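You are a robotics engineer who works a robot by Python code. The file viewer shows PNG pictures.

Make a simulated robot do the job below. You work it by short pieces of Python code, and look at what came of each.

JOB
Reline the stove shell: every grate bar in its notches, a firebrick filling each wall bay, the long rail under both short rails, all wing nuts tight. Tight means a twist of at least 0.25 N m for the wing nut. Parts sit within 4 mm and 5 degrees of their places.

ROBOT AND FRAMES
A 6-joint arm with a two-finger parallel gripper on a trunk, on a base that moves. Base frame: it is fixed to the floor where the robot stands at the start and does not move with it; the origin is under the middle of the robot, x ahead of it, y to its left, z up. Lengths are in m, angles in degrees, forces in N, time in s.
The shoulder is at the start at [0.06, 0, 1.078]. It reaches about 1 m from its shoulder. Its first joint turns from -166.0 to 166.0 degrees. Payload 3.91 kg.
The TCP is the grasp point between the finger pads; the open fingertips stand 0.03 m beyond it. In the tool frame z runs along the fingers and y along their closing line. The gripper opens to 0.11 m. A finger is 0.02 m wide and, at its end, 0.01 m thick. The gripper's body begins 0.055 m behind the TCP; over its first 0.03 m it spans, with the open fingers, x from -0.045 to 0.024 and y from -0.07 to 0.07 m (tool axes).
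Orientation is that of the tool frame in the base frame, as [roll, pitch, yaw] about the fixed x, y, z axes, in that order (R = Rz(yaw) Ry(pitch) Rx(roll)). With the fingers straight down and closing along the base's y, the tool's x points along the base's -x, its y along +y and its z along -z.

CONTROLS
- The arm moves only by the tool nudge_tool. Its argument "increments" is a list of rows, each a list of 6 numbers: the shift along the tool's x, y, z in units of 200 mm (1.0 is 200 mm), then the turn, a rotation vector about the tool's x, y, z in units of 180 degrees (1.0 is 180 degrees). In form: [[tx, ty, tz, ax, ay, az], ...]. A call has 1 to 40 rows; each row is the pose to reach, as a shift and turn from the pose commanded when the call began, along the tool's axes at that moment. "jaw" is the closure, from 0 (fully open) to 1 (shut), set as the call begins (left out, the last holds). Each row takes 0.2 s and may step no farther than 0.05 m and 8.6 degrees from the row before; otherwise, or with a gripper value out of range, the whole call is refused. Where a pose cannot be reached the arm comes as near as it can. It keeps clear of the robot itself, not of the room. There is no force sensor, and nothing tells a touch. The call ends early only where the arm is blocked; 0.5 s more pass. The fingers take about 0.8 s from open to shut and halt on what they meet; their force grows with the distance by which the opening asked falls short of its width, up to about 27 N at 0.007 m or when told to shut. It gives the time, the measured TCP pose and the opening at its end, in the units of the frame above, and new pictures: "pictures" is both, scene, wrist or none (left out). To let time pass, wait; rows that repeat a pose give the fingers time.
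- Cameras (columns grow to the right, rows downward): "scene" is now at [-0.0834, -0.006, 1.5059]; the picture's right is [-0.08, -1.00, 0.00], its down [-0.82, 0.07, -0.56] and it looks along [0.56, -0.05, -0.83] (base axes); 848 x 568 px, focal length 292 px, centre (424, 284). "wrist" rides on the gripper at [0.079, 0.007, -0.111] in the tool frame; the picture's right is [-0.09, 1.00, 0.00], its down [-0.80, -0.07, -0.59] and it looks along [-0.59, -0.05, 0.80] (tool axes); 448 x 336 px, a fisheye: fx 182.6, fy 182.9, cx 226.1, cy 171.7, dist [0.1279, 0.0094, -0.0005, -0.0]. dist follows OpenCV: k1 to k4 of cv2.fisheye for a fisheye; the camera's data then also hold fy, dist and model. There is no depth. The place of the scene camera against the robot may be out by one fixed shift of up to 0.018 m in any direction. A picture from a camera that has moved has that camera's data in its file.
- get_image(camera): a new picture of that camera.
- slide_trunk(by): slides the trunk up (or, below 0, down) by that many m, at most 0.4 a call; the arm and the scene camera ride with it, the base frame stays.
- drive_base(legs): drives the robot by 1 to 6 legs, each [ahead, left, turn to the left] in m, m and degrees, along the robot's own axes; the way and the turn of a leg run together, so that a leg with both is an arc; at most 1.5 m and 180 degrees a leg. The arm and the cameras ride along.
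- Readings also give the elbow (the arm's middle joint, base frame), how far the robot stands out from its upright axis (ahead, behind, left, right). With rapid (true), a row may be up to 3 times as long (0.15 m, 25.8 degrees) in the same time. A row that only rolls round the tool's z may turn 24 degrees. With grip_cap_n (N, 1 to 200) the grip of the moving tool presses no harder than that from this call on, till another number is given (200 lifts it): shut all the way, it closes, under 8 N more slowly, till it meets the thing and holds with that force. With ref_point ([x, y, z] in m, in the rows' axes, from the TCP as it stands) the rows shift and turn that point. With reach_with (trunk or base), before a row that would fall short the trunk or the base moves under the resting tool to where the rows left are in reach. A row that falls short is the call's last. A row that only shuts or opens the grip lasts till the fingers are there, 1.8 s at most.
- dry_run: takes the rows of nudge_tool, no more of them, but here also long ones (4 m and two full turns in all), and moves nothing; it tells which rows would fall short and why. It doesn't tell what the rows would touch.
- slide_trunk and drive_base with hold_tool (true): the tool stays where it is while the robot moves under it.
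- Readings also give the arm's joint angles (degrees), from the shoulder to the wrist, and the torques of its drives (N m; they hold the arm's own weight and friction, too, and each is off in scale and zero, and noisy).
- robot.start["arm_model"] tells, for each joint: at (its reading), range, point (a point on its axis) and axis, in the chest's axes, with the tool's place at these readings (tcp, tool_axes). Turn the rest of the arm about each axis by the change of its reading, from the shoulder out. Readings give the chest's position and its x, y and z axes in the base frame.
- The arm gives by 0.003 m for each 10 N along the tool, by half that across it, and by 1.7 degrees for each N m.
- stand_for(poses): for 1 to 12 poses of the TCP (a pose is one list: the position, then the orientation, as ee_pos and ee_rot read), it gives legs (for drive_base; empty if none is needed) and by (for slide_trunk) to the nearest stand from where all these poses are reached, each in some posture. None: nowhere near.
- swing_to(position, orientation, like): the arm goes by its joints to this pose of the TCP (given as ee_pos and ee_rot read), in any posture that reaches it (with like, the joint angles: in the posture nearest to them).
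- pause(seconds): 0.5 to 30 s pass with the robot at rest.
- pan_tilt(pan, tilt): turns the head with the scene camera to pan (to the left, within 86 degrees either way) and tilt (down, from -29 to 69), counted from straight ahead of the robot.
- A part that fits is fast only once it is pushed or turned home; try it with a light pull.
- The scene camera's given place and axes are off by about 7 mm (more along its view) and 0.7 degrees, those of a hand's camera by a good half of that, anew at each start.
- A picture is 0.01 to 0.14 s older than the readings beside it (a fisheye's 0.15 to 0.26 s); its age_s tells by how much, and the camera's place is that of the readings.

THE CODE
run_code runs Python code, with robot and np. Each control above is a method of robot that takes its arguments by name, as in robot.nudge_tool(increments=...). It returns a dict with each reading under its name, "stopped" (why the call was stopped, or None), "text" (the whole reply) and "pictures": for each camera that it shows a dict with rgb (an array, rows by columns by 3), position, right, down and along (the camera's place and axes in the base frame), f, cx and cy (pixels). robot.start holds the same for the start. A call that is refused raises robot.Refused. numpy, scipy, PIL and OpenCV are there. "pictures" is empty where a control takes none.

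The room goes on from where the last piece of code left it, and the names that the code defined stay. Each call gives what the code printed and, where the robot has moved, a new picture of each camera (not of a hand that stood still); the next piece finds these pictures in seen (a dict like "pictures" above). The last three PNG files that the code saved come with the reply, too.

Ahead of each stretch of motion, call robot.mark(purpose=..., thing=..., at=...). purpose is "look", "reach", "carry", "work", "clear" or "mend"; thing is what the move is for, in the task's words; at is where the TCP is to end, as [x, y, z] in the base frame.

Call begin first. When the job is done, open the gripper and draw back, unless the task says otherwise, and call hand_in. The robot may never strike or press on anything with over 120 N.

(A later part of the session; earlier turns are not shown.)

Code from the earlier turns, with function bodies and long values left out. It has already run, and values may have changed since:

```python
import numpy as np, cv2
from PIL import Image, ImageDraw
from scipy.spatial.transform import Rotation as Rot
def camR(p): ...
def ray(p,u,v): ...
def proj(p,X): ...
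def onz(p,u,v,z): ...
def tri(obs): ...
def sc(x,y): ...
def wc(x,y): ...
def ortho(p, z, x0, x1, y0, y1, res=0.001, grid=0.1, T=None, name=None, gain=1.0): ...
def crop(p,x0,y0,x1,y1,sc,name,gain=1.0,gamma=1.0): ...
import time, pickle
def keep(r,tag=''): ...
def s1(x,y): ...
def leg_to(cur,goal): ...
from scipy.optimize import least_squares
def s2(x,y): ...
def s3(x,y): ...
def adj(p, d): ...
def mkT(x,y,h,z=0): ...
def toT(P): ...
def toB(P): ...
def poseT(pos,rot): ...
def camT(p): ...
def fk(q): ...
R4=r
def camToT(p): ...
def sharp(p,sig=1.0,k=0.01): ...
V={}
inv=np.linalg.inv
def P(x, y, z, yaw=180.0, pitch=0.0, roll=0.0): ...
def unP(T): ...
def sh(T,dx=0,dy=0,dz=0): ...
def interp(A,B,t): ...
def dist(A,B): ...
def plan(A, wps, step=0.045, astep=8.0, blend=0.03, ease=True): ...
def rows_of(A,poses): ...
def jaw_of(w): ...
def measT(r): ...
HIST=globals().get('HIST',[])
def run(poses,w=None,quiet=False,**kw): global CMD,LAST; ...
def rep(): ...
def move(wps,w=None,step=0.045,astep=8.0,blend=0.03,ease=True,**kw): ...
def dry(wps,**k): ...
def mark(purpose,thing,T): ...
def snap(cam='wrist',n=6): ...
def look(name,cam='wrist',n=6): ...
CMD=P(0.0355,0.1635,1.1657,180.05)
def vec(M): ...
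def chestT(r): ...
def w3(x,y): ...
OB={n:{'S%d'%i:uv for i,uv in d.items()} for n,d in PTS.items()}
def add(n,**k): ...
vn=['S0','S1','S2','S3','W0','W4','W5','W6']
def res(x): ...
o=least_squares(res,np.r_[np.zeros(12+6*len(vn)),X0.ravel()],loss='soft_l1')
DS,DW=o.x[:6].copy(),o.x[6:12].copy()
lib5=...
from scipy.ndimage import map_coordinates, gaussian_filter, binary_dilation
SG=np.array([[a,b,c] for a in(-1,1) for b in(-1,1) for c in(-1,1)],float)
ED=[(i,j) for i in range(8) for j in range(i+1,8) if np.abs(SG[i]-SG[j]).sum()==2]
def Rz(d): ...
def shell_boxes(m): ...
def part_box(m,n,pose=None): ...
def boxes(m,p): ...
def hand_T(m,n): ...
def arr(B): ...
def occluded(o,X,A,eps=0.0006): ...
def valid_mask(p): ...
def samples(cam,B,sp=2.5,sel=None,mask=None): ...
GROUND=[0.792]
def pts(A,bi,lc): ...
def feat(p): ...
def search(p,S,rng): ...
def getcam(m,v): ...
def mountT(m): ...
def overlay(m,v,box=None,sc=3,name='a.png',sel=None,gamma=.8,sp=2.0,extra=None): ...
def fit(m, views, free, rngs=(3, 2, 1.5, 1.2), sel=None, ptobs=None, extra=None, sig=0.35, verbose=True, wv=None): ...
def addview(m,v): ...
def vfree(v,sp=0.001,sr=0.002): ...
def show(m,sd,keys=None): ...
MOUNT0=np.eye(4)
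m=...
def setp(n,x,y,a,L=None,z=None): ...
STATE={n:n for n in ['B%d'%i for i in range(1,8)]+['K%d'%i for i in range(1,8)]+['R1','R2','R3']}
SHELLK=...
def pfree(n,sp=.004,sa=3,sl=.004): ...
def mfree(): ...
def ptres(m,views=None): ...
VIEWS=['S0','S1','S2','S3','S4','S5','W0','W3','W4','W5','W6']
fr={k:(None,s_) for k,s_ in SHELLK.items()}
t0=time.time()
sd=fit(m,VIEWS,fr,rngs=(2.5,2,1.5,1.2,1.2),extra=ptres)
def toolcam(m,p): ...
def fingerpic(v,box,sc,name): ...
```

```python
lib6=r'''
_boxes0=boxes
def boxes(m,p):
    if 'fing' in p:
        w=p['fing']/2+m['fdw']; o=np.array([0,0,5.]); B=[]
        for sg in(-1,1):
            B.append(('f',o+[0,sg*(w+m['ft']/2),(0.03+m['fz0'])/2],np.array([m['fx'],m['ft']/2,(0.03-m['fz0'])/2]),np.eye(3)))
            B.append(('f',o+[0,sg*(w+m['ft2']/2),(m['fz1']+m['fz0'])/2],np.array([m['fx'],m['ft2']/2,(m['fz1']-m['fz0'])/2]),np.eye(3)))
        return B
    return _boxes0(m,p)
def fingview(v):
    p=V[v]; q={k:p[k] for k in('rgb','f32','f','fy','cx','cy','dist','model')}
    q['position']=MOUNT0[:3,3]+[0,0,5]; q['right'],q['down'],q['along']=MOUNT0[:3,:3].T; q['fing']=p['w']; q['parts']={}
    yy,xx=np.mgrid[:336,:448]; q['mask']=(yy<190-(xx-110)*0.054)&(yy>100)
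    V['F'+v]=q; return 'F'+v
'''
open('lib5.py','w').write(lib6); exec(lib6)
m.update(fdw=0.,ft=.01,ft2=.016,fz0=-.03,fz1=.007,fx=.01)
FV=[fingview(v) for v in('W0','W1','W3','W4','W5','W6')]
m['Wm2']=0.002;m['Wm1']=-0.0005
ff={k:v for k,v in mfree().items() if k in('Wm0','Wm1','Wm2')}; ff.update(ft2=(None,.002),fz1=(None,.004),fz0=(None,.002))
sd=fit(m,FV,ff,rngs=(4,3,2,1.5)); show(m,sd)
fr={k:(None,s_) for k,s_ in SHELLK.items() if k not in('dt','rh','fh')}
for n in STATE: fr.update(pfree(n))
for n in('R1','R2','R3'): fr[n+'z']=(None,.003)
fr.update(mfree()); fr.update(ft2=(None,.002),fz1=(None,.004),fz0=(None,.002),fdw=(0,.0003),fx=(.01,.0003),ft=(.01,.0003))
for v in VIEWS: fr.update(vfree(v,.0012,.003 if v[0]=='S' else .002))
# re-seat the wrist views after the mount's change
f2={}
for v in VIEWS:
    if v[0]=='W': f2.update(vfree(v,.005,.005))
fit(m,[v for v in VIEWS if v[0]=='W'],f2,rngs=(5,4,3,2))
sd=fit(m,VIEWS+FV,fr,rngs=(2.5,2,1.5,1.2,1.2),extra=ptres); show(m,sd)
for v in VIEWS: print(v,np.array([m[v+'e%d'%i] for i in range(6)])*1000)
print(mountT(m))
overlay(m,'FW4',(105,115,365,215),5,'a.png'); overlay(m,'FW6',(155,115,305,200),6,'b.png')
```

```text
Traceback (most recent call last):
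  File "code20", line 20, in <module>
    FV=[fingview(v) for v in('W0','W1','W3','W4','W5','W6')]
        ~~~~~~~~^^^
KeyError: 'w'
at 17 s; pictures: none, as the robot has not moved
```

```python
for v in('W0','W1','W3'): V[v]['w']=0.11
FV=[fingview(v) for v in('W3','W4','W5','W6')]
m['Wm2']=0.002;m['Wm1']=-0.0005
ff={k:v for k,v in mfree().items() if k in('Wm0','Wm1','Wm2')}; ff.update(ft2=(None,.002),fz1=(None,.004),fz0=(None,.002))
sd=fit(m,FV,ff,rngs=(4,3,2,1.5)); show(m,sd)
fr={k:(None,s_) for k,s_ in SHELLK.items() if k not in('dt','rh','fh')}
for n in STATE: fr.update(pfree(n))
for n in('R1','R2','R3'): fr[n+'z']=(None,.003)
fr.update(mfree()); fr.update(ft2=(None,.002),fz1=(None,.004),fz0=(None,.002),fdw=(0,.0003),fx=(.01,.0003),ft=(.01,.0003))
for v in VIEWS: fr.update(vfree(v,.0012,.003 if v[0]=='S' else .002))
f2={}
for v in VIEWS:
    if v[0]=='W': f2.update(vfree(v,.005,.005))
fit(m,[v for v in VIEWS if v[0]=='W'],f2,rngs=(5,4,3,2))
sd=fit(m,VIEWS+FV,fr,rngs=(2.5,2,1.5,1.2,1.2),extra=ptres); show(m,sd)
for v in VIEWS: print(v,np.array([m[v+'e%d'%i] for i in range(6)])*1000)
print(mountT(m))
overlay(m,'FW4',(105,115,365,215),5,'a.png'); overlay(m,'FW6',(155,115,305,200),6,'b.png')
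```

```text
{'FW3': (152, 0.46), 'FW4': (140, 0.53), 'FW5': (152, 0.37), 'FW6': (140, 0.43)}
Wm0=0.0001(0.0) Wm1=-0.0002(0.2) Wm2=0.0029(0.3) ft2=0.0172(0.1) fz1=0.0134(0.4) fz0=-0.0319(0.3)
{'W0': (894, 0.31), 'W3': (654, 0.37), 'W4': (1903, 0.26), 'W5': (1182, 0.38), 'W6': (690, 0.26)}
{'S0': (1042, 0.17), 'S1': (1490, 0.19), 'S2': (2281, 0.17), 'S3': (1862, 0.15), 'S4': (1214, 0.15), 'S5': (1317, 0.16), 'W0': (888, 0.37), 'W3': (658, 0.35), 'W4': (1882, 0.24), 'W5': (1165, 0.3), 'W6': (687, 0.25), 'FW3': (155, 0.41), 'FW4': (129, 0.4), 'FW5': (143, 0.35), 'FW6': (132, 0.41)}
sx=-0.0000(0.5) sy=-0.0065(0.5) syaw=0.2503(57.4) z0=0.7981(0.9) px=0.1368(0.2) py=0.1606(0.2) pw=0.0191(0.1) pv=0.0175(0.1) ph=0.1193(0.3) wt=0.0051(0.1) ox=0.1605(0.3) oy=0.1821(0.2) wh=0.0670(0.2) kx=0.1221(0.3) ky=0.1436(0.2) kt=0.0059(0.1) kh=0.0203(0.3) lx=0.1572(0.3) lh=0.0134(0.4) dh=0.0663(0.4) d1=0.0611(0.2) d2=-0.0613(0.2) dl=0.0401(0.3) dr=0.0017(0.3) np=0.0329(0.0) nL0=0.1127(0.2) nL1=0.0982(0.2) nL2=0.0782(0.1) nL3=0.0508(0.1) nw=0.0094(0.1) nt=0.0053(0.1) nl=0.0117(0.1) nh=0.0271(0.2) sh=0.0175(0.3) nx=-0.0079(0.1) bw=0.0168(0.1) bh=0.0137(0.2) kw=0.0311(0.1) kH=0.1098(0.2) rw=0.0362(0.1) B1x=0.1163(0.6) B1y=0.3088(0.7) B1a=88.8973(125.4) B1L=0.2206(0.7) B2x=0.1901(0.6) B2y=0.2505(0.7) B2a=91.4729(175.0) B2L=0.1928(1.0) B3x=-0.0432(0.6) B3y=0.2652(0.5) B3a=-0.1884(167.2) B3L=0.1524(0.6) B4x=-0.1094(0.7) B4y=0.3807(0.6) B4a=24.3824(261.5) B4L=0.0986(0.7) B5x=0.3043(0.9) B5y=-0.1970(0.7) B5a=-9.0761(488.2) B5L=0.0983(1.2) B6x=0.2485(0.9) B6y=-0.4195(0.7) B6a=0.2264(135.5) B6L=0.2063(1.2) B7x=-0.0574(0.7) B7y=-0.4290(0.7) B7a=1.8415(149.3) B7L=0.1532(0.5) K1x=-0.0577(0.5) K1y=0.3107(0.5) K1a=0.5205(104.0) K1L=0.1506(0.3) K2x=0.0086(0.6) K2y=0.4030(0.6) K2a=1.1507(185.6) K2L=0.0740(0.2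) K3x=0.2810(0.6) K3y=0.0773(0.6) K3a=-70.2365(317.5) K3L=0.1129(0.4) K4x=0.2653(0.6) K4y=-0.0387(0.6) K4a=73.4991(411.8) K4L=0.0751(0.4) K5x=0.3492(0.7) K5y=-0.0544(0.6) K5a=-77.3591(626.1) K5L=0.0724(0.4) K6x=0.2459(0.6) K6y=-0.1291(0.6) K6a=14.3735(177.4) K6L=0.1125(0.6) K7x=0.2989(0.7) K7y=-0.2989(0.7) K7a=-25.3879(167.9) K7L=0.1118(0.5) R1x=0.0286(0.6) R1y=-0.2534(0.6) R1a=-0.1541(86.2) R1L=0.3565(0.6) R2x=0.0284(0.6) R2y=-0.3131(0.6) R2a=-0.1594(95.1) R2L=0.3097(0.6) R3x=0.0281(0.7) R3y=-0.3726(0.6) R3a=-0.1051(93.1) R3L=0.3095(0.6) R1z=0.0134(0.3) R2z=0.0136(0.3) R3z=0.0139(0.3) Sm0=0.0110(0.9) Wm0=-0.0001(0.2) Sm1=0.0026(0.9) Wm1=-0.0001(0.3) Sm2=0.0034(1.1) Wm2=0.0061(0.4) Sm3=0.0002(1.3) Wm3=-0.0094(1.9) Sm4=-0.0080(1.4) Wm4=-0.0015(1.7) Sm5=-0.0012(1.4) Wm5=-0.0032(0.9) Wf=-0.0029(1.3) Wcx=-0.6241(350.4) Wcy=-0.3044(371.9) ft2=0.0169(0.1) fz1=0.0122(0.4) fz0=-0.0317(0.4) fdw=-0.0007(0.1) fx=0.0100(0.1) ft=0.0097(0.2)
S0 [-0.7464  1.6043 -1.5332 -1.147  -1.5469 -0.4013]
S1 [-0.8019  2.1263 -1.282  -0.8983  0.2334 -0.615 ]
S2 [ 0.2134  2.1669 -1.3042 -0.6351  1.1432 -0.5937]
S3 [ 0.7186 -1.7482  1.3758  1.0248 -0.792   0.2893]
S4 [ 0.5509 -1.9516  1.4257  0.9897 -0.2617  0.4506]
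S5 [ 0.3145 -2.1385  1.3919  0.6984  0.0931  0.7052]
W0 [ 1.5451  2.7542  2.3206 -4.023   1.9196 -0.0312]
W3 [-0.3378  1.6928  1.9367 -1.7349  0.3155  0.9797]
W4 [ 1.9348 -0.2499  0.4354  0.3948 -1.5387  1.7918]
W5 [-0.5524 -1.4709  0.7068  0.7704 -0.7648  0.3119]
W6 [-2.7476  2.6584 -0.6163  0.0775 -1.4674 -1.9079]
[[-0.0863 -0.7955 -0.5997  0.0755]
 [ 0.9963 -0.067  -0.0545  0.0062]
 [ 0.0032 -0.6022  0.7984 -0.1058]
 [ 0.      0.      0.      1.    ]]
at 17 s; pictures: a.png, b.png
```

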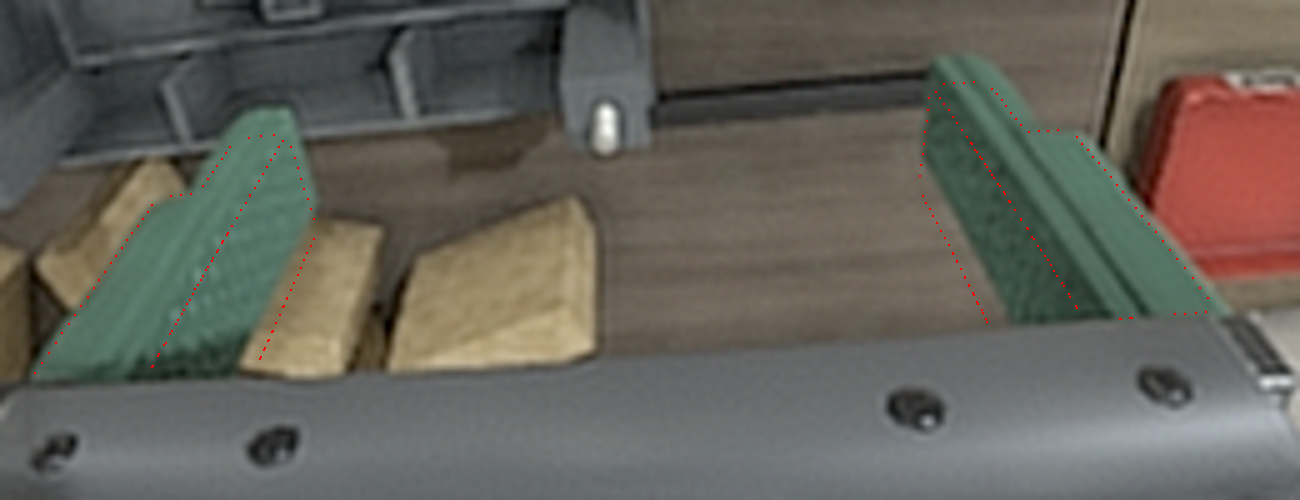

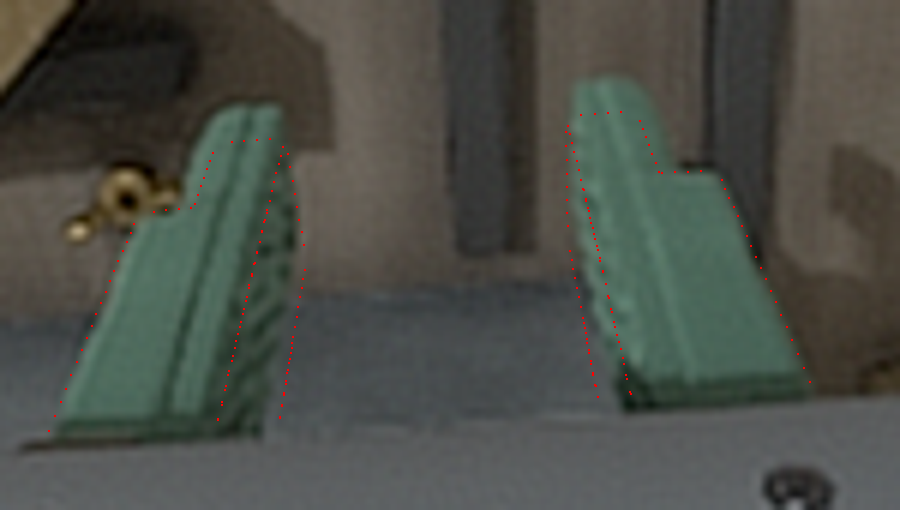

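```python
def f4(x,y): return (105+(x+.5)/6-.5,115+(y+.5)/6-.5)
def f6(x,y): return (155+(x+.5)/8-.5,115+(y+.5)/8-.5)
FP=[((.01,-.055,.03),f4(345,128)),((.01,-.065,.03),f4(288,135)),((-.01,-.055,.03),f4(381,235)),((.01,.055,.03),f4(1120,66)),((.01,.065,.03),f4(1182,62)),((-.01,.055,.03),f4(1108,185)),
((.01,-.02,.03),f6(374,140)),((.01,-.03,.03),f6(286,146)),((.01,.02,.03),f6(768,103)),((.01,.03,.03),f6(854,98))]
def fres(m):
    c=toolcam(m,V['W4']); return np.concatenate([proj(c,np.array(X))-uv for X,uv in FP])/0.6
def g(x):
    m['Wm0'],m['Wm1'],m['Wm2']=x; return fres(m)
o2=least_squares(g,[0,0,0]); print(o2.x,o2.fun.round(1)); g(o2.x)
m.update(fdw=0.,ft=.01,ft2=.016,fz0=-.03,fz1=.007,fx=.01)
sd=fit(m,FV,ff,rngs=(2,1.5,1.5)); show(m,sd)
overlay(m,'FW4',(105,115,365,215),5,'a.png'); overlay(m,'FW6',(155,115,305,200),6,'b.png')
```

```text
[-0.0003  0.0055  0.0042] [ 0.7 -0.9 -1.1 -0.8  0.4  1.9 -0.5 -0.3  1.1  0.  -1.1  1.2  1.1 -1.1  0.1 -0.5 -1.4  0.4  0.6  0.2]
{'FW3': (201, 0.54), 'FW4': (187, 0.47), 'FW5': (165, 0.41), 'FW6': (167, 0.39)}
Wm0=-0.0001(0.0) Wm1=0.0049(0.1) Wm2=0.0057(0.2) ft2=0.0153(0.1) fz1=0.0072(0.4) fz0=-0.0292(0.2)
at 17 s; pictures: a.png, b.png
```

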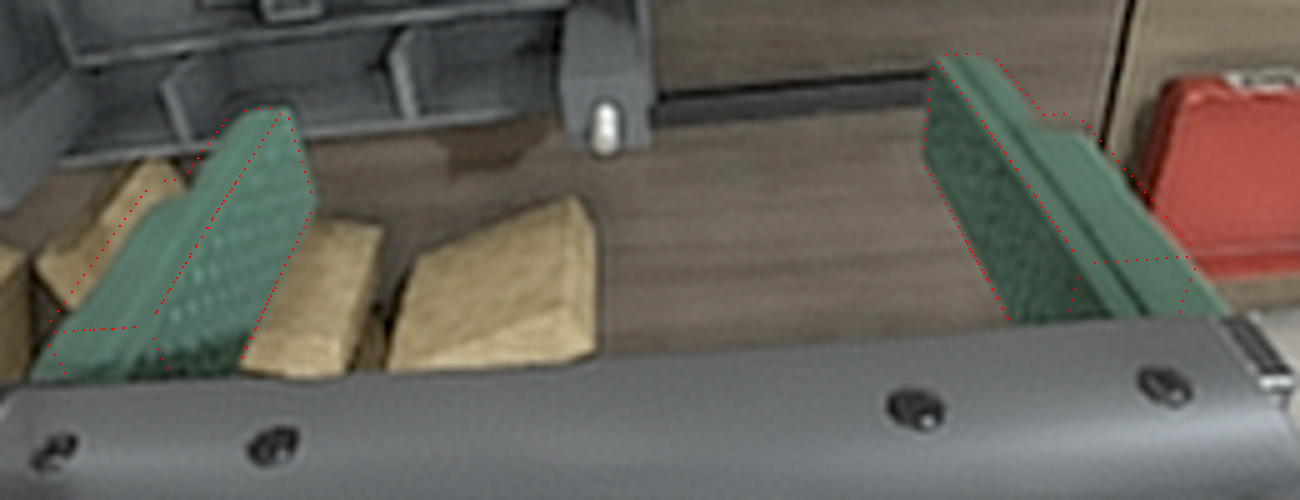

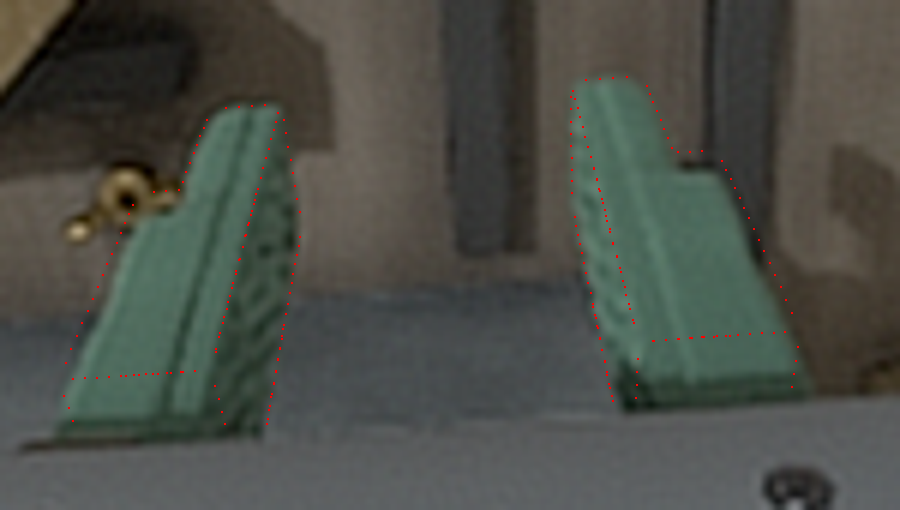

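```python
m.update(fdw=0.,ft=.009,ft2=.0145,fz0=-.035,fz1=.003,fx=.01)
def reseat(m,v,Told):
    # choose the view's correction so that the camera keeps the pose Told
    for i in range(6): m[v+'e%d'%i]=0.
    D=inv(camT(getcam(m,v)))@Told; e=np.r_[D[:3,3],Rot.from_matrix(D[:3,:3]).as_rotvec()]
    for i in range(6): m[v+'e%d'%i]=e[i]
mo=dict(m); mo.update(Wm0=-0.0001,Wm1=-0.0001,Wm2=0.0061)
for v in VIEWS:
    if v[0]=='W': reseat(m,v,camT(getcam(mo,v)))
fr.update(ft=(None,.001))
sd=fit(m,VIEWS+FV,fr,rngs=(2,1.5,1.2,1.2,1.2),extra=ptres); show(m,sd)
def toolerr(v):
    T=getcam(m,v)['toolT']; p=V[v]; o=[]
    for R_ in(camT(p)@inv(MOUNT0),p['meas'],p['cmd']):
        o.append(np.r_[(T[:3,3]-R_[:3,3])*1000,Rot.from_matrix(T[:3,:3]@R_[:3,:3].T).as_rotvec(degrees=True)].round(2))
    print(v,'vis-cam',o[0],'vis-meas',o[1],'vis-cmd',o[2])
for v in('W4','W5','W6'): toolerr(v)
print(mountT(m))
overlay(m,'FW6',(155,115,305,200),6,'b.png')
```

```text
{'S0': (1035, 0.18), 'S1': (1495, 0.19), 'S2': (2282, 0.17), 'S3': (1862, 0.15), 'S4': (1213, 0.15), 'S5': (1315, 0.17), 'W0': (893, 0.38), 'W3': (654, 0.34), 'W4': (1884, 0.24), 'W5': (1163, 0.28), 'W6': (688, 0.26), 'FW3': (201, 0.31), 'FW4': (197, 0.2), 'FW5': (174, 0.22), 'FW6': (193, 0.3)}
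sx=0.0003(0.5) sy=-0.0065(0.5) syaw=0.1318(53.4) z0=0.8046(0.8) px=0.1368(0.2) py=0.1603(0.2) pw=0.0192(0.1) pv=0.0175(0.1) ph=0.1202(0.3) wt=0.0050(0.1) ox=0.1600(0.3) oy=0.1818(0.2) wh=0.0670(0.2) kx=0.1218(0.3) ky=0.1434(0.2) kt=0.0059(0.1) kh=0.0204(0.3) lx=0.1571(0.2) lh=0.0137(0.4) dh=0.0662(0.4) d1=0.0611(0.2) d2=-0.0611(0.2) dl=0.0395(0.3) dr=0.0018(0.3) np=0.0328(0.0) nL0=0.1125(0.2) nL1=0.0980(0.2) nL2=0.0781(0.1) nL3=0.0507(0.1) nw=0.0094(0.1) nt=0.0053(0.1) nl=0.0116(0.1) nh=0.0273(0.2) sh=0.0177(0.3) nx=-0.0080(0.1) bw=0.0168(0.1) bh=0.0137(0.2) kw=0.0310(0.1) kH=0.1097(0.2) rw=0.0361(0.1) B1x=0.1169(0.6) B1y=0.3082(0.7) B1a=88.8061(123.4) B1L=0.2203(0.7) B2x=0.1905(0.6) B2y=0.2498(0.7) B2a=91.3266(173.2) B2L=0.1924(1.0) B3x=-0.0424(0.6) B3y=0.2649(0.5) B3a=-0.2944(165.8) B3L=0.1520(0.6) B4x=-0.1082(0.6) B4y=0.3804(0.6) B4a=24.2999(261.9) B4L=0.0985(0.7) B5x=0.3034(0.9) B5y=-0.1973(0.6) B5a=-9.1895(486.3) B5L=0.0982(1.2) B6x=0.2479(0.9) B6y=-0.4193(0.7) B6a=0.1303(134.9) B6L=0.2066(1.1) B7x=-0.0579(0.7) B7y=-0.4283(0.7) B7a=1.7605(148.0) B7L=0.1530(0.5) K1x=-0.0567(0.5) K1y=0.3104(0.5) K1a=0.3820(102.0) K1L=0.1503(0.3) K2x=0.0096(0.6) K2y=0.4023(0.6) K2a=1.0161(183.7) K2L=0.0739(0.2) K3x=0.2808(0.6) K3y=0.0766(0.6) K3a=-70.3998(313.5) K3L=0.1127(0.4) K4x=0.2650(0.6) K4y=-0.0392(0.6) K4a=73.3841(413.0) K4L=0.0749(0.4) K5x=0.3487(0.7) K5y=-0.0550(0.6) K5a=-77.4532(627.2) K5L=0.0723(0.4) K6x=0.2454(0.6) K6y=-0.1294(0.6) K6a=14.2700(176.9) K6L=0.1124(0.6) K7x=0.2980(0.7) K7y=-0.2990(0.7) K7a=-25.5019(166.4) K7L=0.1116(0.5) R1x=0.0283(0.6) R1y=-0.2530(0.6) R1a=-0.2547(83.7) R1L=0.3559(0.6) R2x=0.0279(0.6) R2y=-0.3127(0.6) R2a=-0.2578(92.9) R2L=0.3090(0.6) R3x=0.0276(0.7) R3y=-0.3721(0.6) R3a=-0.2169(91.0) R3L=0.3089(0.6) R1z=0.0135(0.3) R2z=0.0136(0.3) R3z=0.0139(0.3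) Sm0=0.0103(0.9) Wm0=0.0001(0.1) Sm1=-0.0021(0.8) Wm1=0.0060(0.2) Sm2=-0.0002(1.1) Wm2=0.0024(0.3) Sm3=-0.0003(1.3) Wm3=-0.0091(1.8) Sm4=-0.0071(1.4) Wm4=-0.0030(1.7) Sm5=0.0004(1.4) Wm5=-0.0010(0.7) Wf=-0.0023(1.2) Wcx=-0.5459(337.4) Wcy=-0.1924(367.2) ft2=0.0141(0.1) fz1=0.0017(0.3) fz0=-0.0365(0.3) fdw=0.0007(0.1) fx=0.0095(0.1) ft=0.0096(0.1)
W4 vis-cam [-1.37  1.7  -0.93 -0.    0.08 -0.1 ] vis-meas [-0.06  1.88 -0.7  -0.02  0.14 -0.2 ] vis-cmd [ 0.33  1.5  -0.6  -0.12  0.14 -0.15]
W5 vis-cam [-1.7   1.77 -1.65  0.01  0.1   0.01] vis-meas [ 0.15  2.26 -1.35 -0.01  0.01  0.16] vis-cmd [-2.72  1.55 -0.75 -0.01  0.01 -0.14]
W6 vis-cam [-2.16  0.18  1.72  0.03  0.11  0.04] vis-meas [-1.76  1.42  1.19  0.14  0.13  0.14] vis-cmd [ 0.41 -1.42  1.59 -0.16  0.23  0.04]
[[-0.0889 -0.7956 -0.5993  0.0728]
 [ 0.996  -0.0691 -0.056   0.0061]
 [ 0.0031 -0.6019  0.7985 -0.1123]
 [ 0.      0.      0.      1.    ]]
at 17 s; pictures: b.png
```

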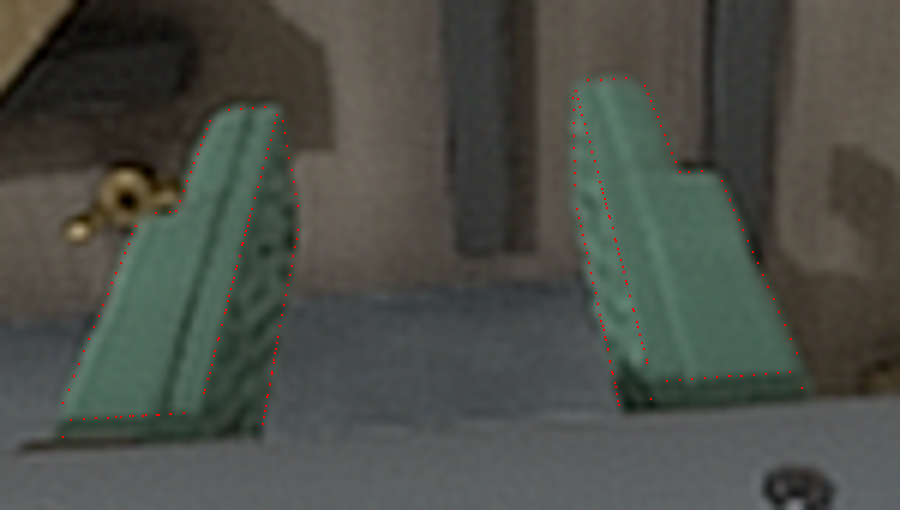

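```python
lib7=r'''
def wlook(name,n=6):
    p=look(name,'wrist',n); p['parts']=dict(STATE); addview(m,name); return p
def locate(v,extra_free=None,rngs=(3,2,1.5,1.2),sel=None,sp=.0015,sr=.002,verbose=True):
    f=vfree(v,sp,sr); f.update(extra_free or {}); sd=fit(m,[v],f,rngs=rngs,sel=sel,verbose=False)
    if verbose:
        toolerr(v)
        if extra_free: show(m,sd,list(extra_free))
    return getcam(m,v)['toolT']
def toolerr(v):
    T=getcam(m,v)['toolT']; p=V[v]; o=[]
    for R_ in(camT(p)@inv(MOUNT0),p['meas'],p['cmd']):
        o.append(np.r_[(T[:3,3]-R_[:3,3])*1000,Rot.from_matrix(T[:3,:3]@R_[:3,:3].T).as_rotvec(degrees=True)].round(2))
    print(v,'vis-cam',o[0][:3],'vis-meas',o[1],'vis-cmd',o[2])
def partT(m,n,s=None):
    b=part_box(m,n,s); T=np.eye(4); T[:3,:3]=b[3]; T[:3,3]=b[1]; return T
def save():
    pickle.dump(dict(m=m,V={k:{a:b for a,b in p.items() if a not in('ft',)} for k,p in V.items()},CMD=CMD,STATE=STATE,HIST=HIST),open('state.pkl','wb'))
'''
open('lib6.py','w').write(lib7); exec(lib7)
G=P(m['B1x'],m['B1y'],0.848,m['B1a'])
mark('reach','grate bar',sh(G,dz=-0.01))
move([sh(G,dz=0.06),(G,0.025)])
wlook('W7'); T7=locate('W7')
overlay(m,'W7',(0,0,448,200),3,'a.png')
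```

```text
t18.8 cmd [ 0.1169  0.3082  0.848  88.8061 -0.      0.    ] err mm [ 0.8 -2.4  1.9] deg [-0.1  -0.1  -0.21] w 0.04 q [-41.0, 60.7, 0.0, 71.1, -0.2, 48.1, 132.4] tq [-0.16, -28.96, -1.42, -7.04, -0.87, -0.18, -0.02]
W7 vis-cam [-1.87  2.    2.19] vis-meas [-2.02  1.99  0.74  0.02 -0.    0.29] vis-cmd [-1.18 -0.44  2.64 -0.08 -0.1   0.09]
at 19 s; pictures: scene, wrist, a.png
```

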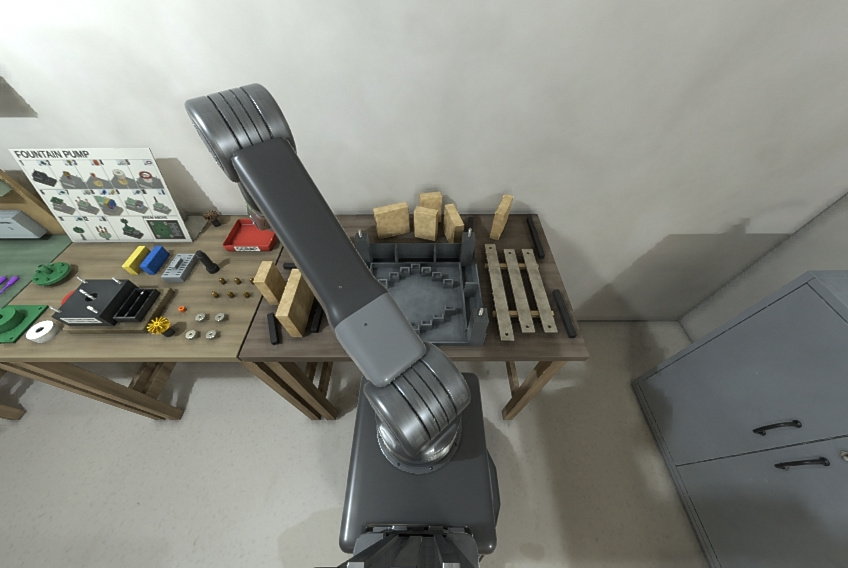

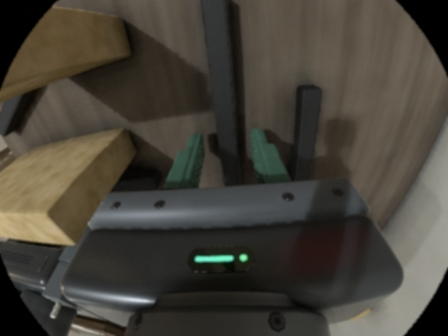

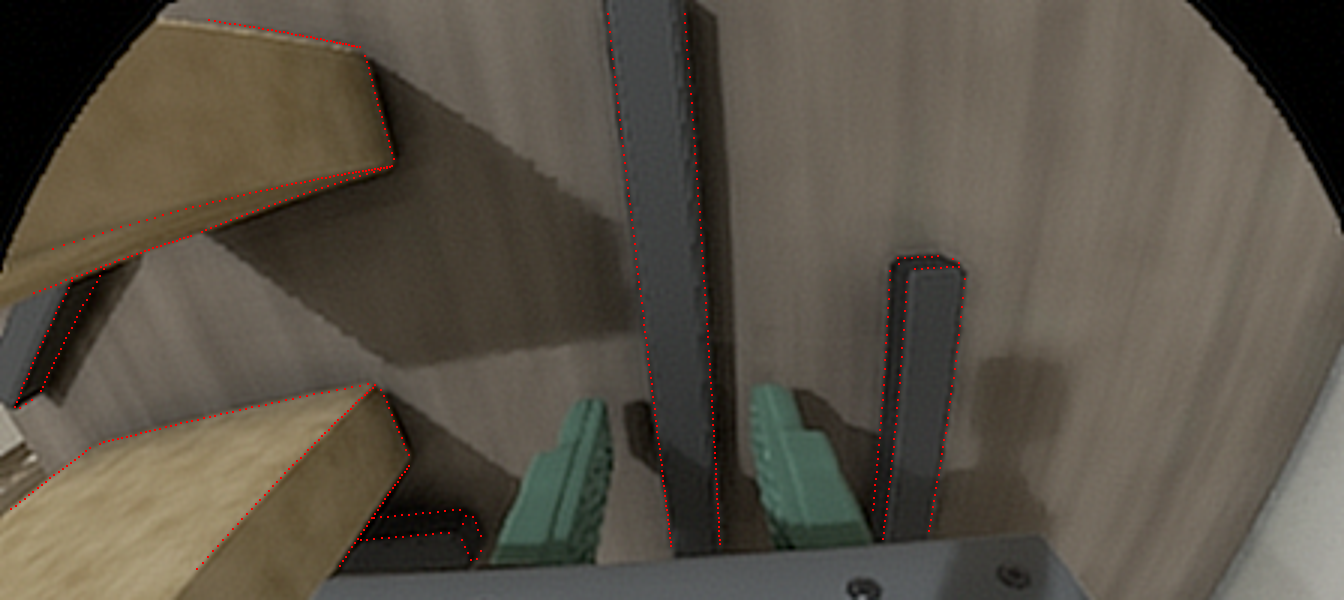

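```python
def gfit(wviews,parts,rngs=(1.5,1.2,1.2),old=('S0','S1','S2','S3','S4','S5','W0','W3'),shell=True,sp=.0005,sr=.001,more=None,fv=None):
    fr={k:(None,s_) for k,s_ in SHELLK.items() if k not in('dt','rh','fh')} if shell else {k:(None,SHELLK[k]) for k in('sx','sy','syaw','z0')}
    for n in parts: fr.update(pfree(n))
    fr.update(mfree()); fr.update(ft2=(None,.002),fz1=(None,.004),fz0=(None,.002),fdw=(0,.0003),fx=(.01,.0003),ft=(None,.001))
    for v in old: fr.update(vfree(v,.004,.004))
    for v in wviews: fr.update(vfree(v,sp,sr))
    fr.update(more or {})
    return fit(m,list(old)+list(wviews)+(fv or FV),fr,rngs=rngs,extra=(lambda m:ptres(m,list(old)+list(wviews))) if old else None,verbose=False)
sd=gfit(['W4','W5','W6','W7'],list(STATE),more={n+'z':(None,.003) for n in('R1','R2','R3')})
show(m,sd,'sx sy syaw z0 bw bh kw kH B1x B1y B1a B1L nx np Wm0 Wm1 Wm2 Wm3 Wm4 Wm5 Wf Wcx Wcy fdw'.split())
for v in('W4','W5','W6','W7'): toolerr(v)
print(vec(inv(getcam(m,'W7')['toolT'])@partT(m,'B1')))
```

```text
sx=0.0024(0.4) sy=-0.0083(0.4) syaw=0.1032(56.0) z0=0.8031(0.6) bw=0.0167(0.1) bh=0.0140(0.1) kw=0.0311(0.1) kH=0.1103(0.2) B1x=0.1188(0.3) B1y=0.3067(0.5) B1a=88.6436(100.7) B1L=0.2213(0.7) nx=-0.0090(0.1) np=0.0329(0.1) Wm0=0.0003(0.1) Wm1=0.0065(0.2) Wm2=0.0017(0.3) Wm3=-0.0069(1.6) Wm4=-0.0053(1.5) Wm5=-0.0007(0.7) Wf=0.0008(1.0) Wcx=-0.7070(315.2) Wcy=-0.0613(339.2) fdw=0.0008(0.1)
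W4 vis-cam [ 0.01  0.26 -0.41] vis-meas [ 1.32  0.45 -0.18  0.01  0.08 -0.19] vis-cmd [ 1.71  0.07 -0.08 -0.09  0.08 -0.14]
W5 vis-cam [-0.12  0.42 -1.09] vis-meas [ 1.73  0.9  -0.78 -0.02 -0.05  0.15] vis-cmd [-1.14  0.19 -0.18 -0.02 -0.05 -0.15]
W6 vis-cam [-0.49 -0.93  0.69] vis-meas [-0.09  0.31  0.16  0.08  0.07  0.09] vis-cmd [ 2.08 -2.53  0.56 -0.22  0.17 -0.01]
W7 vis-cam [-0.08  0.81  0.77] vis-meas [-0.23  0.81 -0.68 -0.02  0.04  0.21] vis-cmd [ 0.6  -1.62  1.22 -0.12 -0.05  0.  ]
[   0.27    1.28   39.14 -179.94   -0.26    0.19]
at 19 s; pictures: none, as the robot has not moved
```

```python
lib8=r'''
def correct(v,Tgoal,rot=True):
    # command that brings the tool from where picture v saw it to Tgoal
    T=getcam(m,v)['toolT']; C=V[v]['cmd']; G=np.eye(4)
    G[:3,3]=Tgoal[:3,3]-(T[:3,3]-C[:3,3])
    G[:3,:3]=(C[:3,:3]@T[:3,:3].T@Tgoal[:3,:3]) if rot else Tgoal[:3,:3]
    return G
def grip(w=0.,**k):
    return run([CMD.copy()],w,**k)
def shellP(x,y,z,yaw=180.,**k):
    p=Rz(m['syaw'])@[x,y,0]; return P(m['sx']+p[0],m['sy']+p[1],m['z0']+z,yaw+m['syaw'],**k)
def set_hand(n,Ttool,s=None,center=True):
    H=inv(Ttool)@partT(m,n,s)
    if H[0,0]<0: H[:3,:3]=H[:3,:3]@Rz(180)
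    e=Rot.from_matrix(H[:3,:3]).as_euler('xyz',degrees=True)
    m[n+'hx'],m[n+'hy'],m[n+'hz']=H[:3,3]; m[n+'hr'],m[n+'hp'],m[n+'ha']=e
    if center: m[n+'hy']=0.; m[n+'ha']=0.; m[n+'hr']=180.
    STATE[n]='hand'
def hfree(n,sx=.002,sy=.0005,sz=.002,sa=.5,sp=1.5):
    return {n+'hx':(None,sx),n+'hy':(None,sy),n+'hz':(None,sz),n+'ha':(None,sa),n+'hp':(None,sp)}
def tool_for(n,Tpart):
    return Tpart@inv(hand_T(m,n))
def slotT(x,y,zc,yaw):
    p=Rz(m['syaw'])@[x,y,0]; T=np.eye(4); T[:3,:3]=Rz(yaw+m['syaw']); T[:3,3]=[m['sx']+p[0],m['sy']+p[1],m['z0']+zc]; return T
def notchT(i,dz=0): return slotT(m['nx'],i*m['np'],m['sh']+m['bh']/2+dz,180)
'''
open('lib7.py','w').write(lib8); exec(lib8)
Gg=P(m['B1x'],m['B1y'],m['z0']+0.033,m['B1a'])
move(correct('W7',Gg,rot=False),step=0.015)
grip(0)
set_hand('B1',Gg); print(vec(hand_T(m,'B1')))
H=tool_for('B1',notchT(0,0.03)); print(unP(H))
mark('carry','grate bar',tool_for('B1',notchT(0)))
up=sh(CMD,dz=0.17)
mid=P(0.02,0.07,1.02,165)
move([(sh(CMD,dz=0.02),0.02),up,mid,sh(H,dz=0.06),(H,0.03)],blend=0.05)
wlook('W8'); T8=locate('W8',hfree('B1'))
overlay(m,'W8',(0,0,448,200),3,'a.png')
```

```text
t19.5 cmd [ 0.1182  0.3083  0.8349 88.6436 -0.      0.    ] err mm [-0.7 -3.2  0.5] deg [-0.1  -0.1  -0.04] w 0.04 q [-40.9, 62.1, 0.0, 70.9, -0.2, 46.9, 132.3] tq [-0.16, -28.14, -1.28, -7.17, -0.88, -0.3, 0.02]
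t20.3 cmd [ 0.1182  0.3083  0.8349 88.6436 -0.      0.    ] err mm [-0.8 -3.4  0.2] deg [-0.2   0.   -0.04] w 0.0177 q [-40.9, 62.1, 0.0, 70.9, -0.2, 47.0, 132.3] tq [-0.15, -28.43, -1.26, -6.84, -0.81, -0.06, 0.03]
[  0.     0.    25.99 180.     0.     0.  ]
[ -0.0066  -0.0083   0.8845 180.1032  -0.       0.    ]
t25.1 cmd [ -0.0066  -0.0083   0.8845 180.1032  -0.       0.    ] err mm [-0.5 -1.   1.2] deg [ 0.1  0.1 -0. ] w 0.0177 q [-13.7, 40.6, 0.0, 113.2, 0.0, 26.1, 13.5] tq [-0.74, -20.24, -1.34, -4.83, -0.78, -0.15, -0.01]
W8 vis-cam [-0.69  0.44 -0.59] vis-meas [-0.1   0.28  0.98 -0.14 -0.28  0.01] vis-cmd [-0.6  -0.75  2.16 -0.04 -0.18  0.01]
B1hx=-0.0001(2.0) B1hy=0.0002(0.2) B1hz=0.0241(1.3) B1ha=0.1231(168.8) B1hp=1.4137(1167.5)
at 25 s; pictures: scene, wrist, a.png
```

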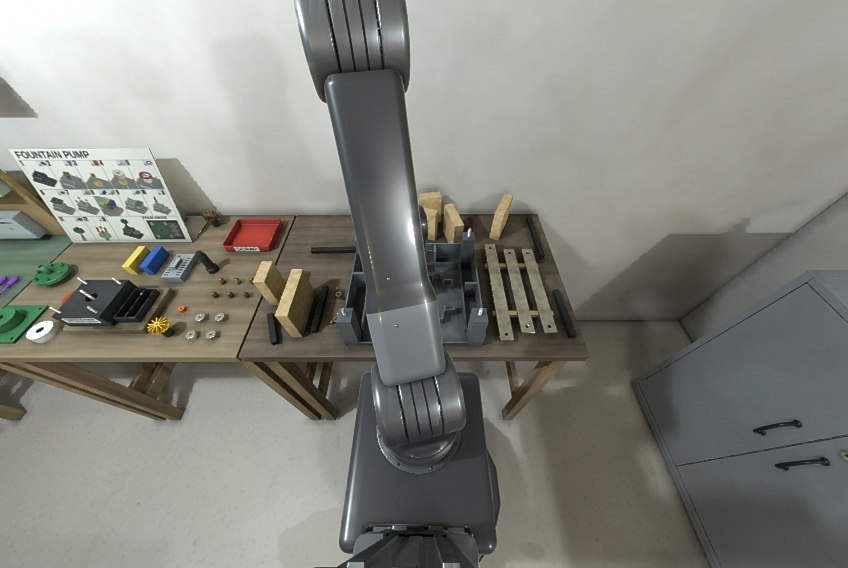

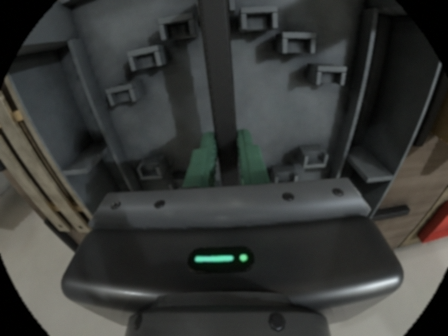

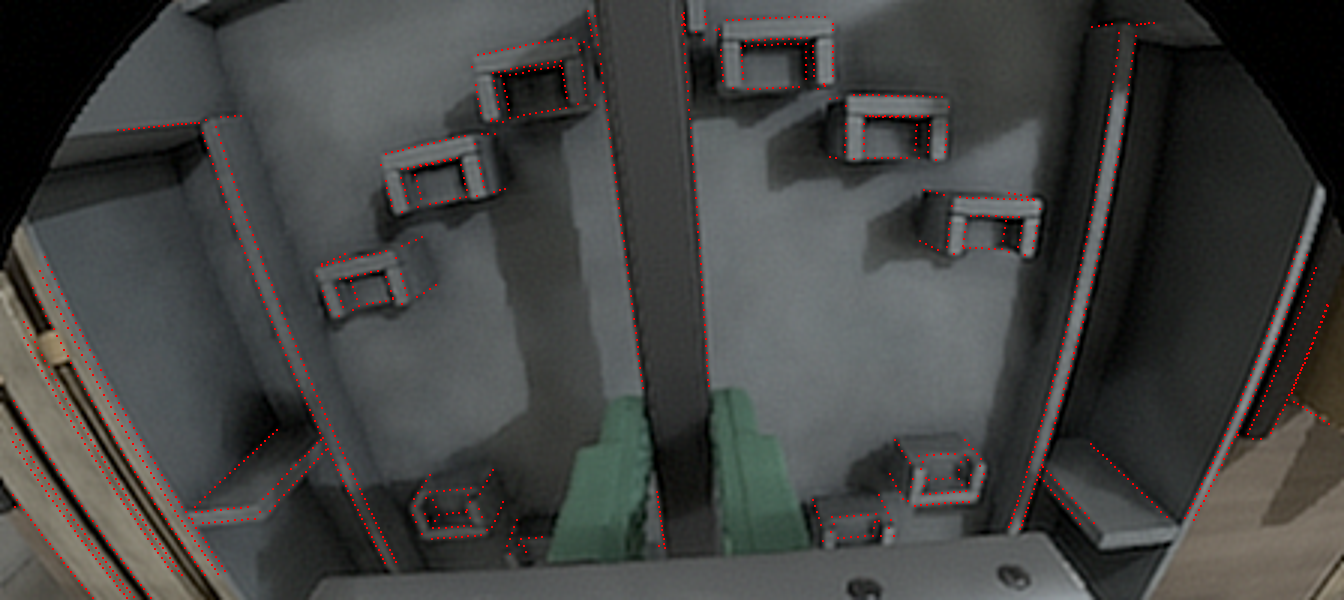

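```python
m['bw']=0.018
SHELLK['bw']=0.0003
sd=gfit(['W4','W5','W6','W7','W8'],[n for n in STATE],more={**hfree('B1'),'dt':(.005,.001),'bw':(.018,.0002)})
show(m,sd,list(k for k in SHELLK if k in sd)+'B1L B1hx B1hy B1hz B1hp B1ha Wm0 Wm1 Wm2 Wm3 Wm4 Wm5 Wf Wcx Wcy'.split())
for v in('W4','W5','W6','W7','W8'): toolerr(v)
a=crop(sharp(V['W8'],1.1,.003),225,0,360,100,9,'a.png',gain=1.8)
overlay(m,'W8',(225,0,360,100),9,'b.png',gamma=.6)
```

```text
sx=0.0033(0.3) sy=-0.0088(0.3) syaw=0.1246(49.7) z0=0.8030(0.5) px=0.1386(0.2) py=0.1608(0.2) pw=0.0193(0.1) pv=0.0176(0.1) ph=0.1221(0.2) wt=0.0050(0.1) ox=0.1590(0.3) oy=0.1824(0.2) wh=0.0676(0.2) kx=0.1204(0.2) ky=0.1438(0.2) kt=0.0059(0.1) kh=0.0213(0.2) lx=0.1590(0.2) lh=0.0148(0.3) dt=0.0067(0.1) dh=0.0670(0.2) d1=0.0613(0.2) d2=-0.0615(0.2) dl=0.0388(0.2) dr=0.0005(0.2) np=0.0330(0.0) nL0=0.1129(0.2) nL1=0.0983(0.1) nL2=0.0782(0.1) nL3=0.0508(0.1) nw=0.0097(0.0) nt=0.0050(0.1) nl=0.0119(0.1) nh=0.0283(0.2) sh=0.0185(0.2) nx=-0.0097(0.1) bw=0.0171(0.1) bh=0.0139(0.1) kw=0.0312(0.1) kH=0.1103(0.2) rw=0.0363(0.1) B1L=0.2227(0.7) B1hx=-0.0000(2.0) B1hy=0.0002(0.2) B1hz=0.0250(1.4) B1hp=1.3819(1165.0) B1ha=0.0723(174.0) Wm0=0.0002(0.1) Wm1=0.0063(0.2) Wm2=0.0017(0.3) Wm3=-0.0070(1.4) Wm4=-0.0053(1.3) Wm5=-0.0011(0.6) Wf=0.0000(0.8) Wcx=-0.7619(267.9) Wcy=-0.2556(291.8)
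W4 vis-cam [ 0.08  0.06 -0.22] vis-meas [ 1.39  0.25  0.01  0.    0.1  -0.17] vis-cmd [ 1.78 -0.13  0.11 -0.1   0.1  -0.12]
W5 vis-cam [-0.04  0.38 -0.96] vis-meas [ 1.81  0.87 -0.66 -0.01 -0.05  0.16] vis-cmd [-1.05  0.15 -0.06 -0.01 -0.05 -0.14]
W6 vis-cam [-0.24 -0.87  0.7 ] vis-meas [0.16 0.36 0.18 0.09 0.06 0.09] vis-cmd [ 2.33 -2.48  0.58 -0.21  0.16 -0.01]
W7 vis-cam [0.17 0.8  0.77] vis-meas [ 0.02  0.8  -0.68 -0.    0.02  0.21] vis-cmd [ 0.86 -1.63  1.22 -0.1  -0.08  0.01]
W8 vis-cam [-0.3  -0.11 -0.37] vis-meas [ 0.29 -0.26  1.2  -0.11 -0.12 -0.  ] vis-cmd [-0.21 -1.3   2.38 -0.01 -0.02 -0.01]
at 25 s; pictures: a.png, b.png
```

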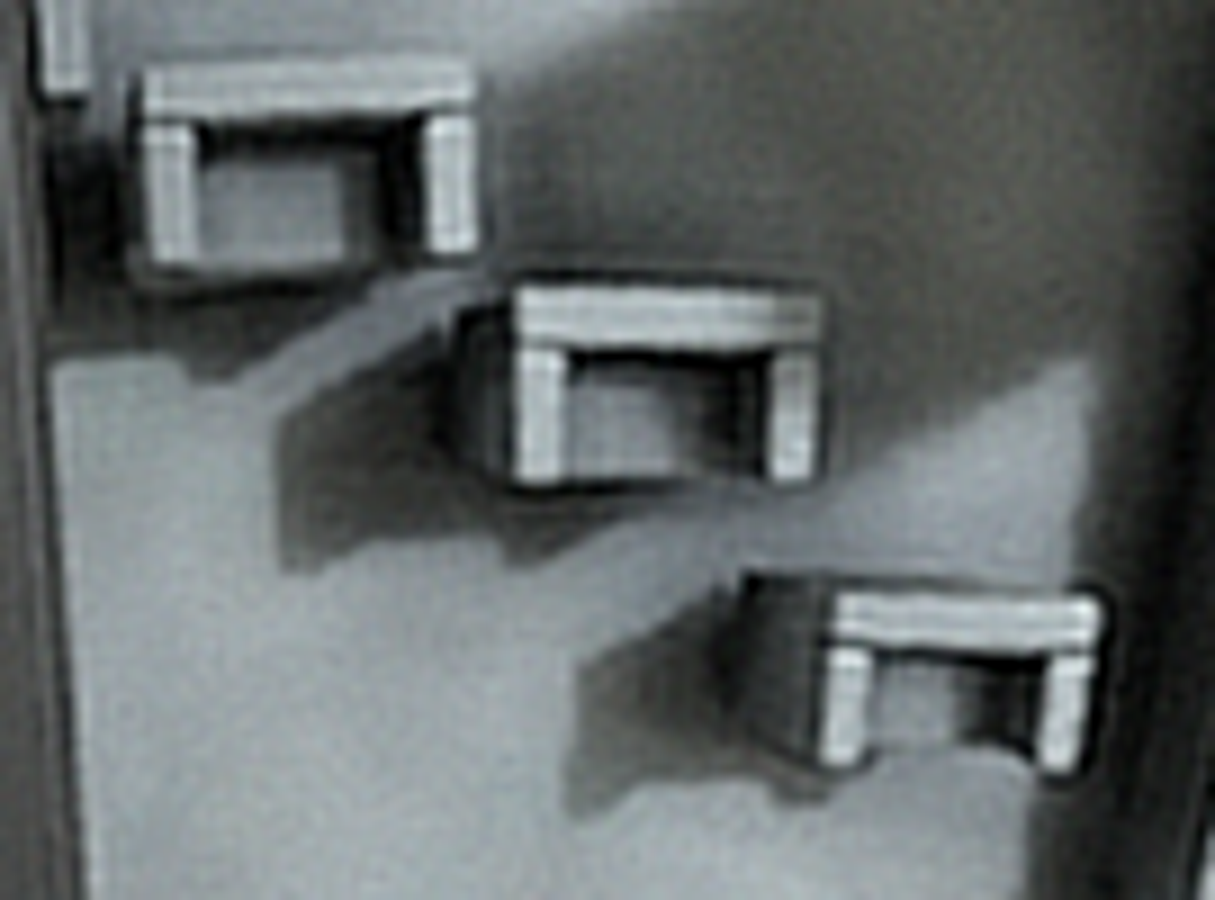

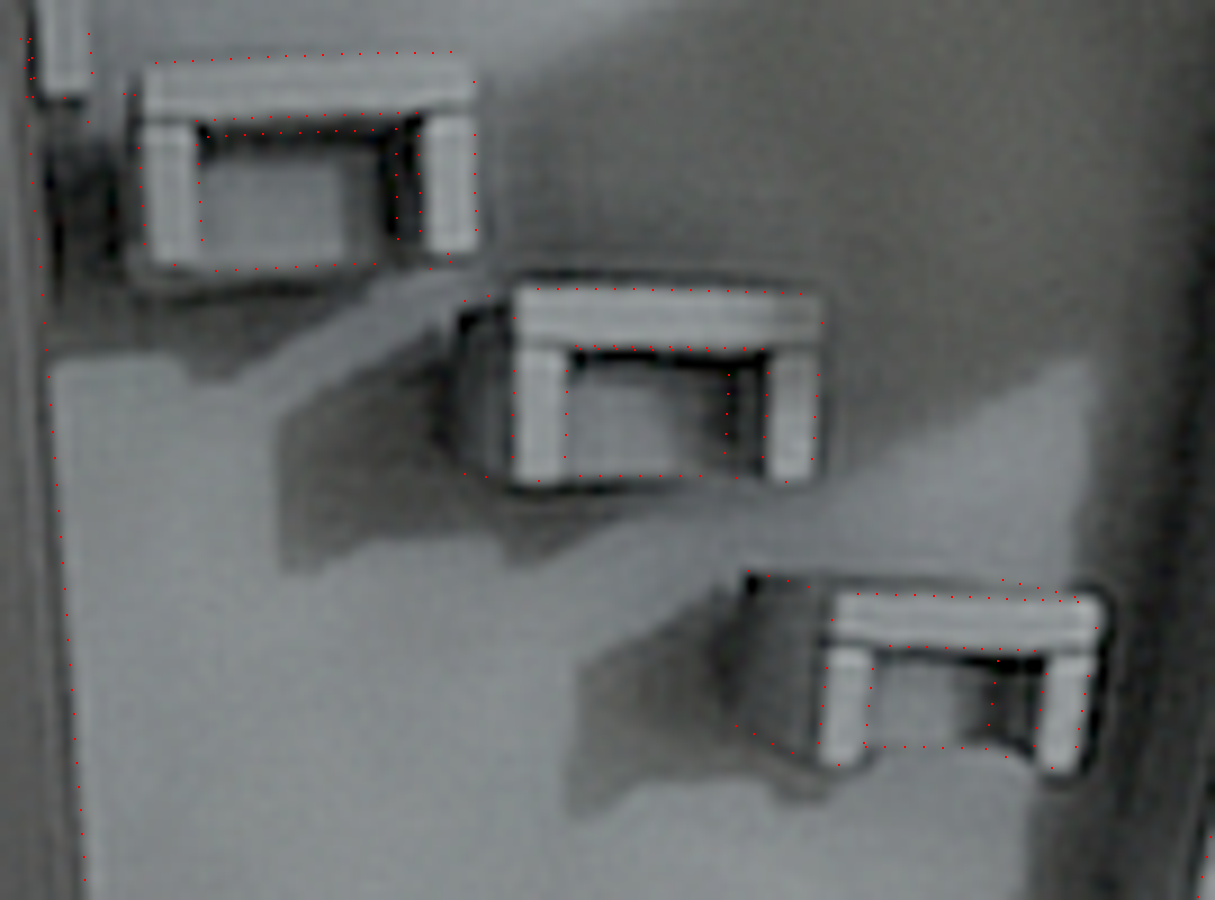

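```python
CH=chestT(R4)
def fkT(q): return CH@fk(q)
for h in HIST:
    r_=h['r']; F=fkT(r_['joint angles']); M=measT(r_)
    print(r_['time'],'fk-cmd',((F-h['cmd'])[:3,3]*1000).round(1),'meas-cmd',((M-h['cmd'])[:3,3]*1000).round(1),'meas-fk',((M-F)[:3,3]*1000).round(1), 'rot fk-cmd',Rot.from_matrix(F[:3,:3]@h['cmd'][:3,:3].T).as_rotvec(degrees=True).round(2))
for v in('W4','W5','W6','W7','W8'):
    q=V[v].get('q',R4['joint angles']); print(v,'vis-fk',((getcam(m,v)['toolT']-fkT(q))[:3,3]*1000).round(1))
print(m['B1x'],m['B1y'],m['B1a'],unP(HIST[4]['cmd']))
```

```text
15.1 fk-cmd [-3.7 -0.7  2. ] meas-cmd [-2.9 -0.7  0.6] meas-fk [ 0.8 -0.1 -1.4] rot fk-cmd [ 0.06 -0.08 -0.14]
17.1 fk-cmd [ 0.3 -3.4  1.5] meas-cmd [ 2.2 -2.8  0.4] meas-fk [ 1.9  0.5 -1.1] rot fk-cmd [-0.14  0.02 -0.1 ]
18.8 fk-cmd [-1.5 -3.4  2.2] meas-cmd [ 0.8 -2.4  1.9] meas-fk [ 2.4  1.  -0.3] rot fk-cmd [-0.05 -0.17 -0.11]
19.5 fk-cmd [-2.1 -4.2  1.8] meas-cmd [-0.7 -3.2  0.5] meas-fk [ 1.3  1.  -1.3] rot fk-cmd [-0.05 -0.17  0.05]
20.3 fk-cmd [-2.4 -4.5  1.8] meas-cmd [-0.8 -3.4  0.2] meas-fk [ 1.6  1.  -1.6] rot fk-cmd [-0.11 -0.09  0.05]
25.1 fk-cmd [-2.  -0.6  2.6] meas-cmd [-0.5 -1.   1.2] meas-fk [ 1.5 -0.4 -1.5] rot fk-cmd [ 0.02 -0.09  0.06]
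W4 vis-fk [ 2.5  0.7 -1.1]
W5 vis-fk [ 2.6  0.8 -2.1]
W6 vis-fk [ 2.   0.9 -0.9]
W7 vis-fk [ 2.4  1.8 -0.9]
W8 vis-fk [ 1.8 -0.7 -0.3]
0.11911925628571583 0.30601492352414006 88.73927257537454 [ 0.1182  0.3083  0.8349 88.6436 -0.      0.    ]
at 25 s; pictures: none, as the robot has not moved
```

```python
m.update(B1hx=0.0007,B1hy=0.0001,B1hz=0.0255,B1hp=0.,B1ha=0.)
def offs(n,T,Tslot):
    D=T@hand_T(m,n); d=(D[:3,3]-Tslot[:3,3])*1000; a=Rot.from_matrix(D[:3,:3]@Tslot[:3,:3].T).as_rotvec(degrees=True)
    print(n,'part-slot mm',d.round(2),'deg',a.round(2)); return d,a
move(correct('W8',tool_for('B1',notchT(0,0.0135))),step=0.012)
wlook('W9'); T9=locate('W9'); offs('B1',T9,notchT(0))
overlay(m,'W9',(100,0,380,200),4,'a.png',gamma=.7)
```

```text
t26.0 cmd [ -0.0055  -0.0076   0.865  180.1308   0.0245  -0.006 ] err mm [ 0.4 -1.3  1.1] deg [ 0.09 -0.02 -0.03] w 0.0177 q [-13.5, 43.9, 0.0, 112.9, 0.0, 23.0, 13.4] tq [-0.39, -22.15, -1.32, -4.16, -0.76, -0.23, -0.01]
W9 vis-cam [0.02 1.32 2.83] vis-meas [ 0.03  0.48  3.54 -0.09 -0.05  0.01] vis-cmd [ 0.42 -0.85  4.61  0.   -0.07 -0.02]
B1 part-slot mm [ 0.65  0.45 15.73] deg [ 0.01 -0.05 -0.02]
at 26 s; pictures: scene, wrist, a.png
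```

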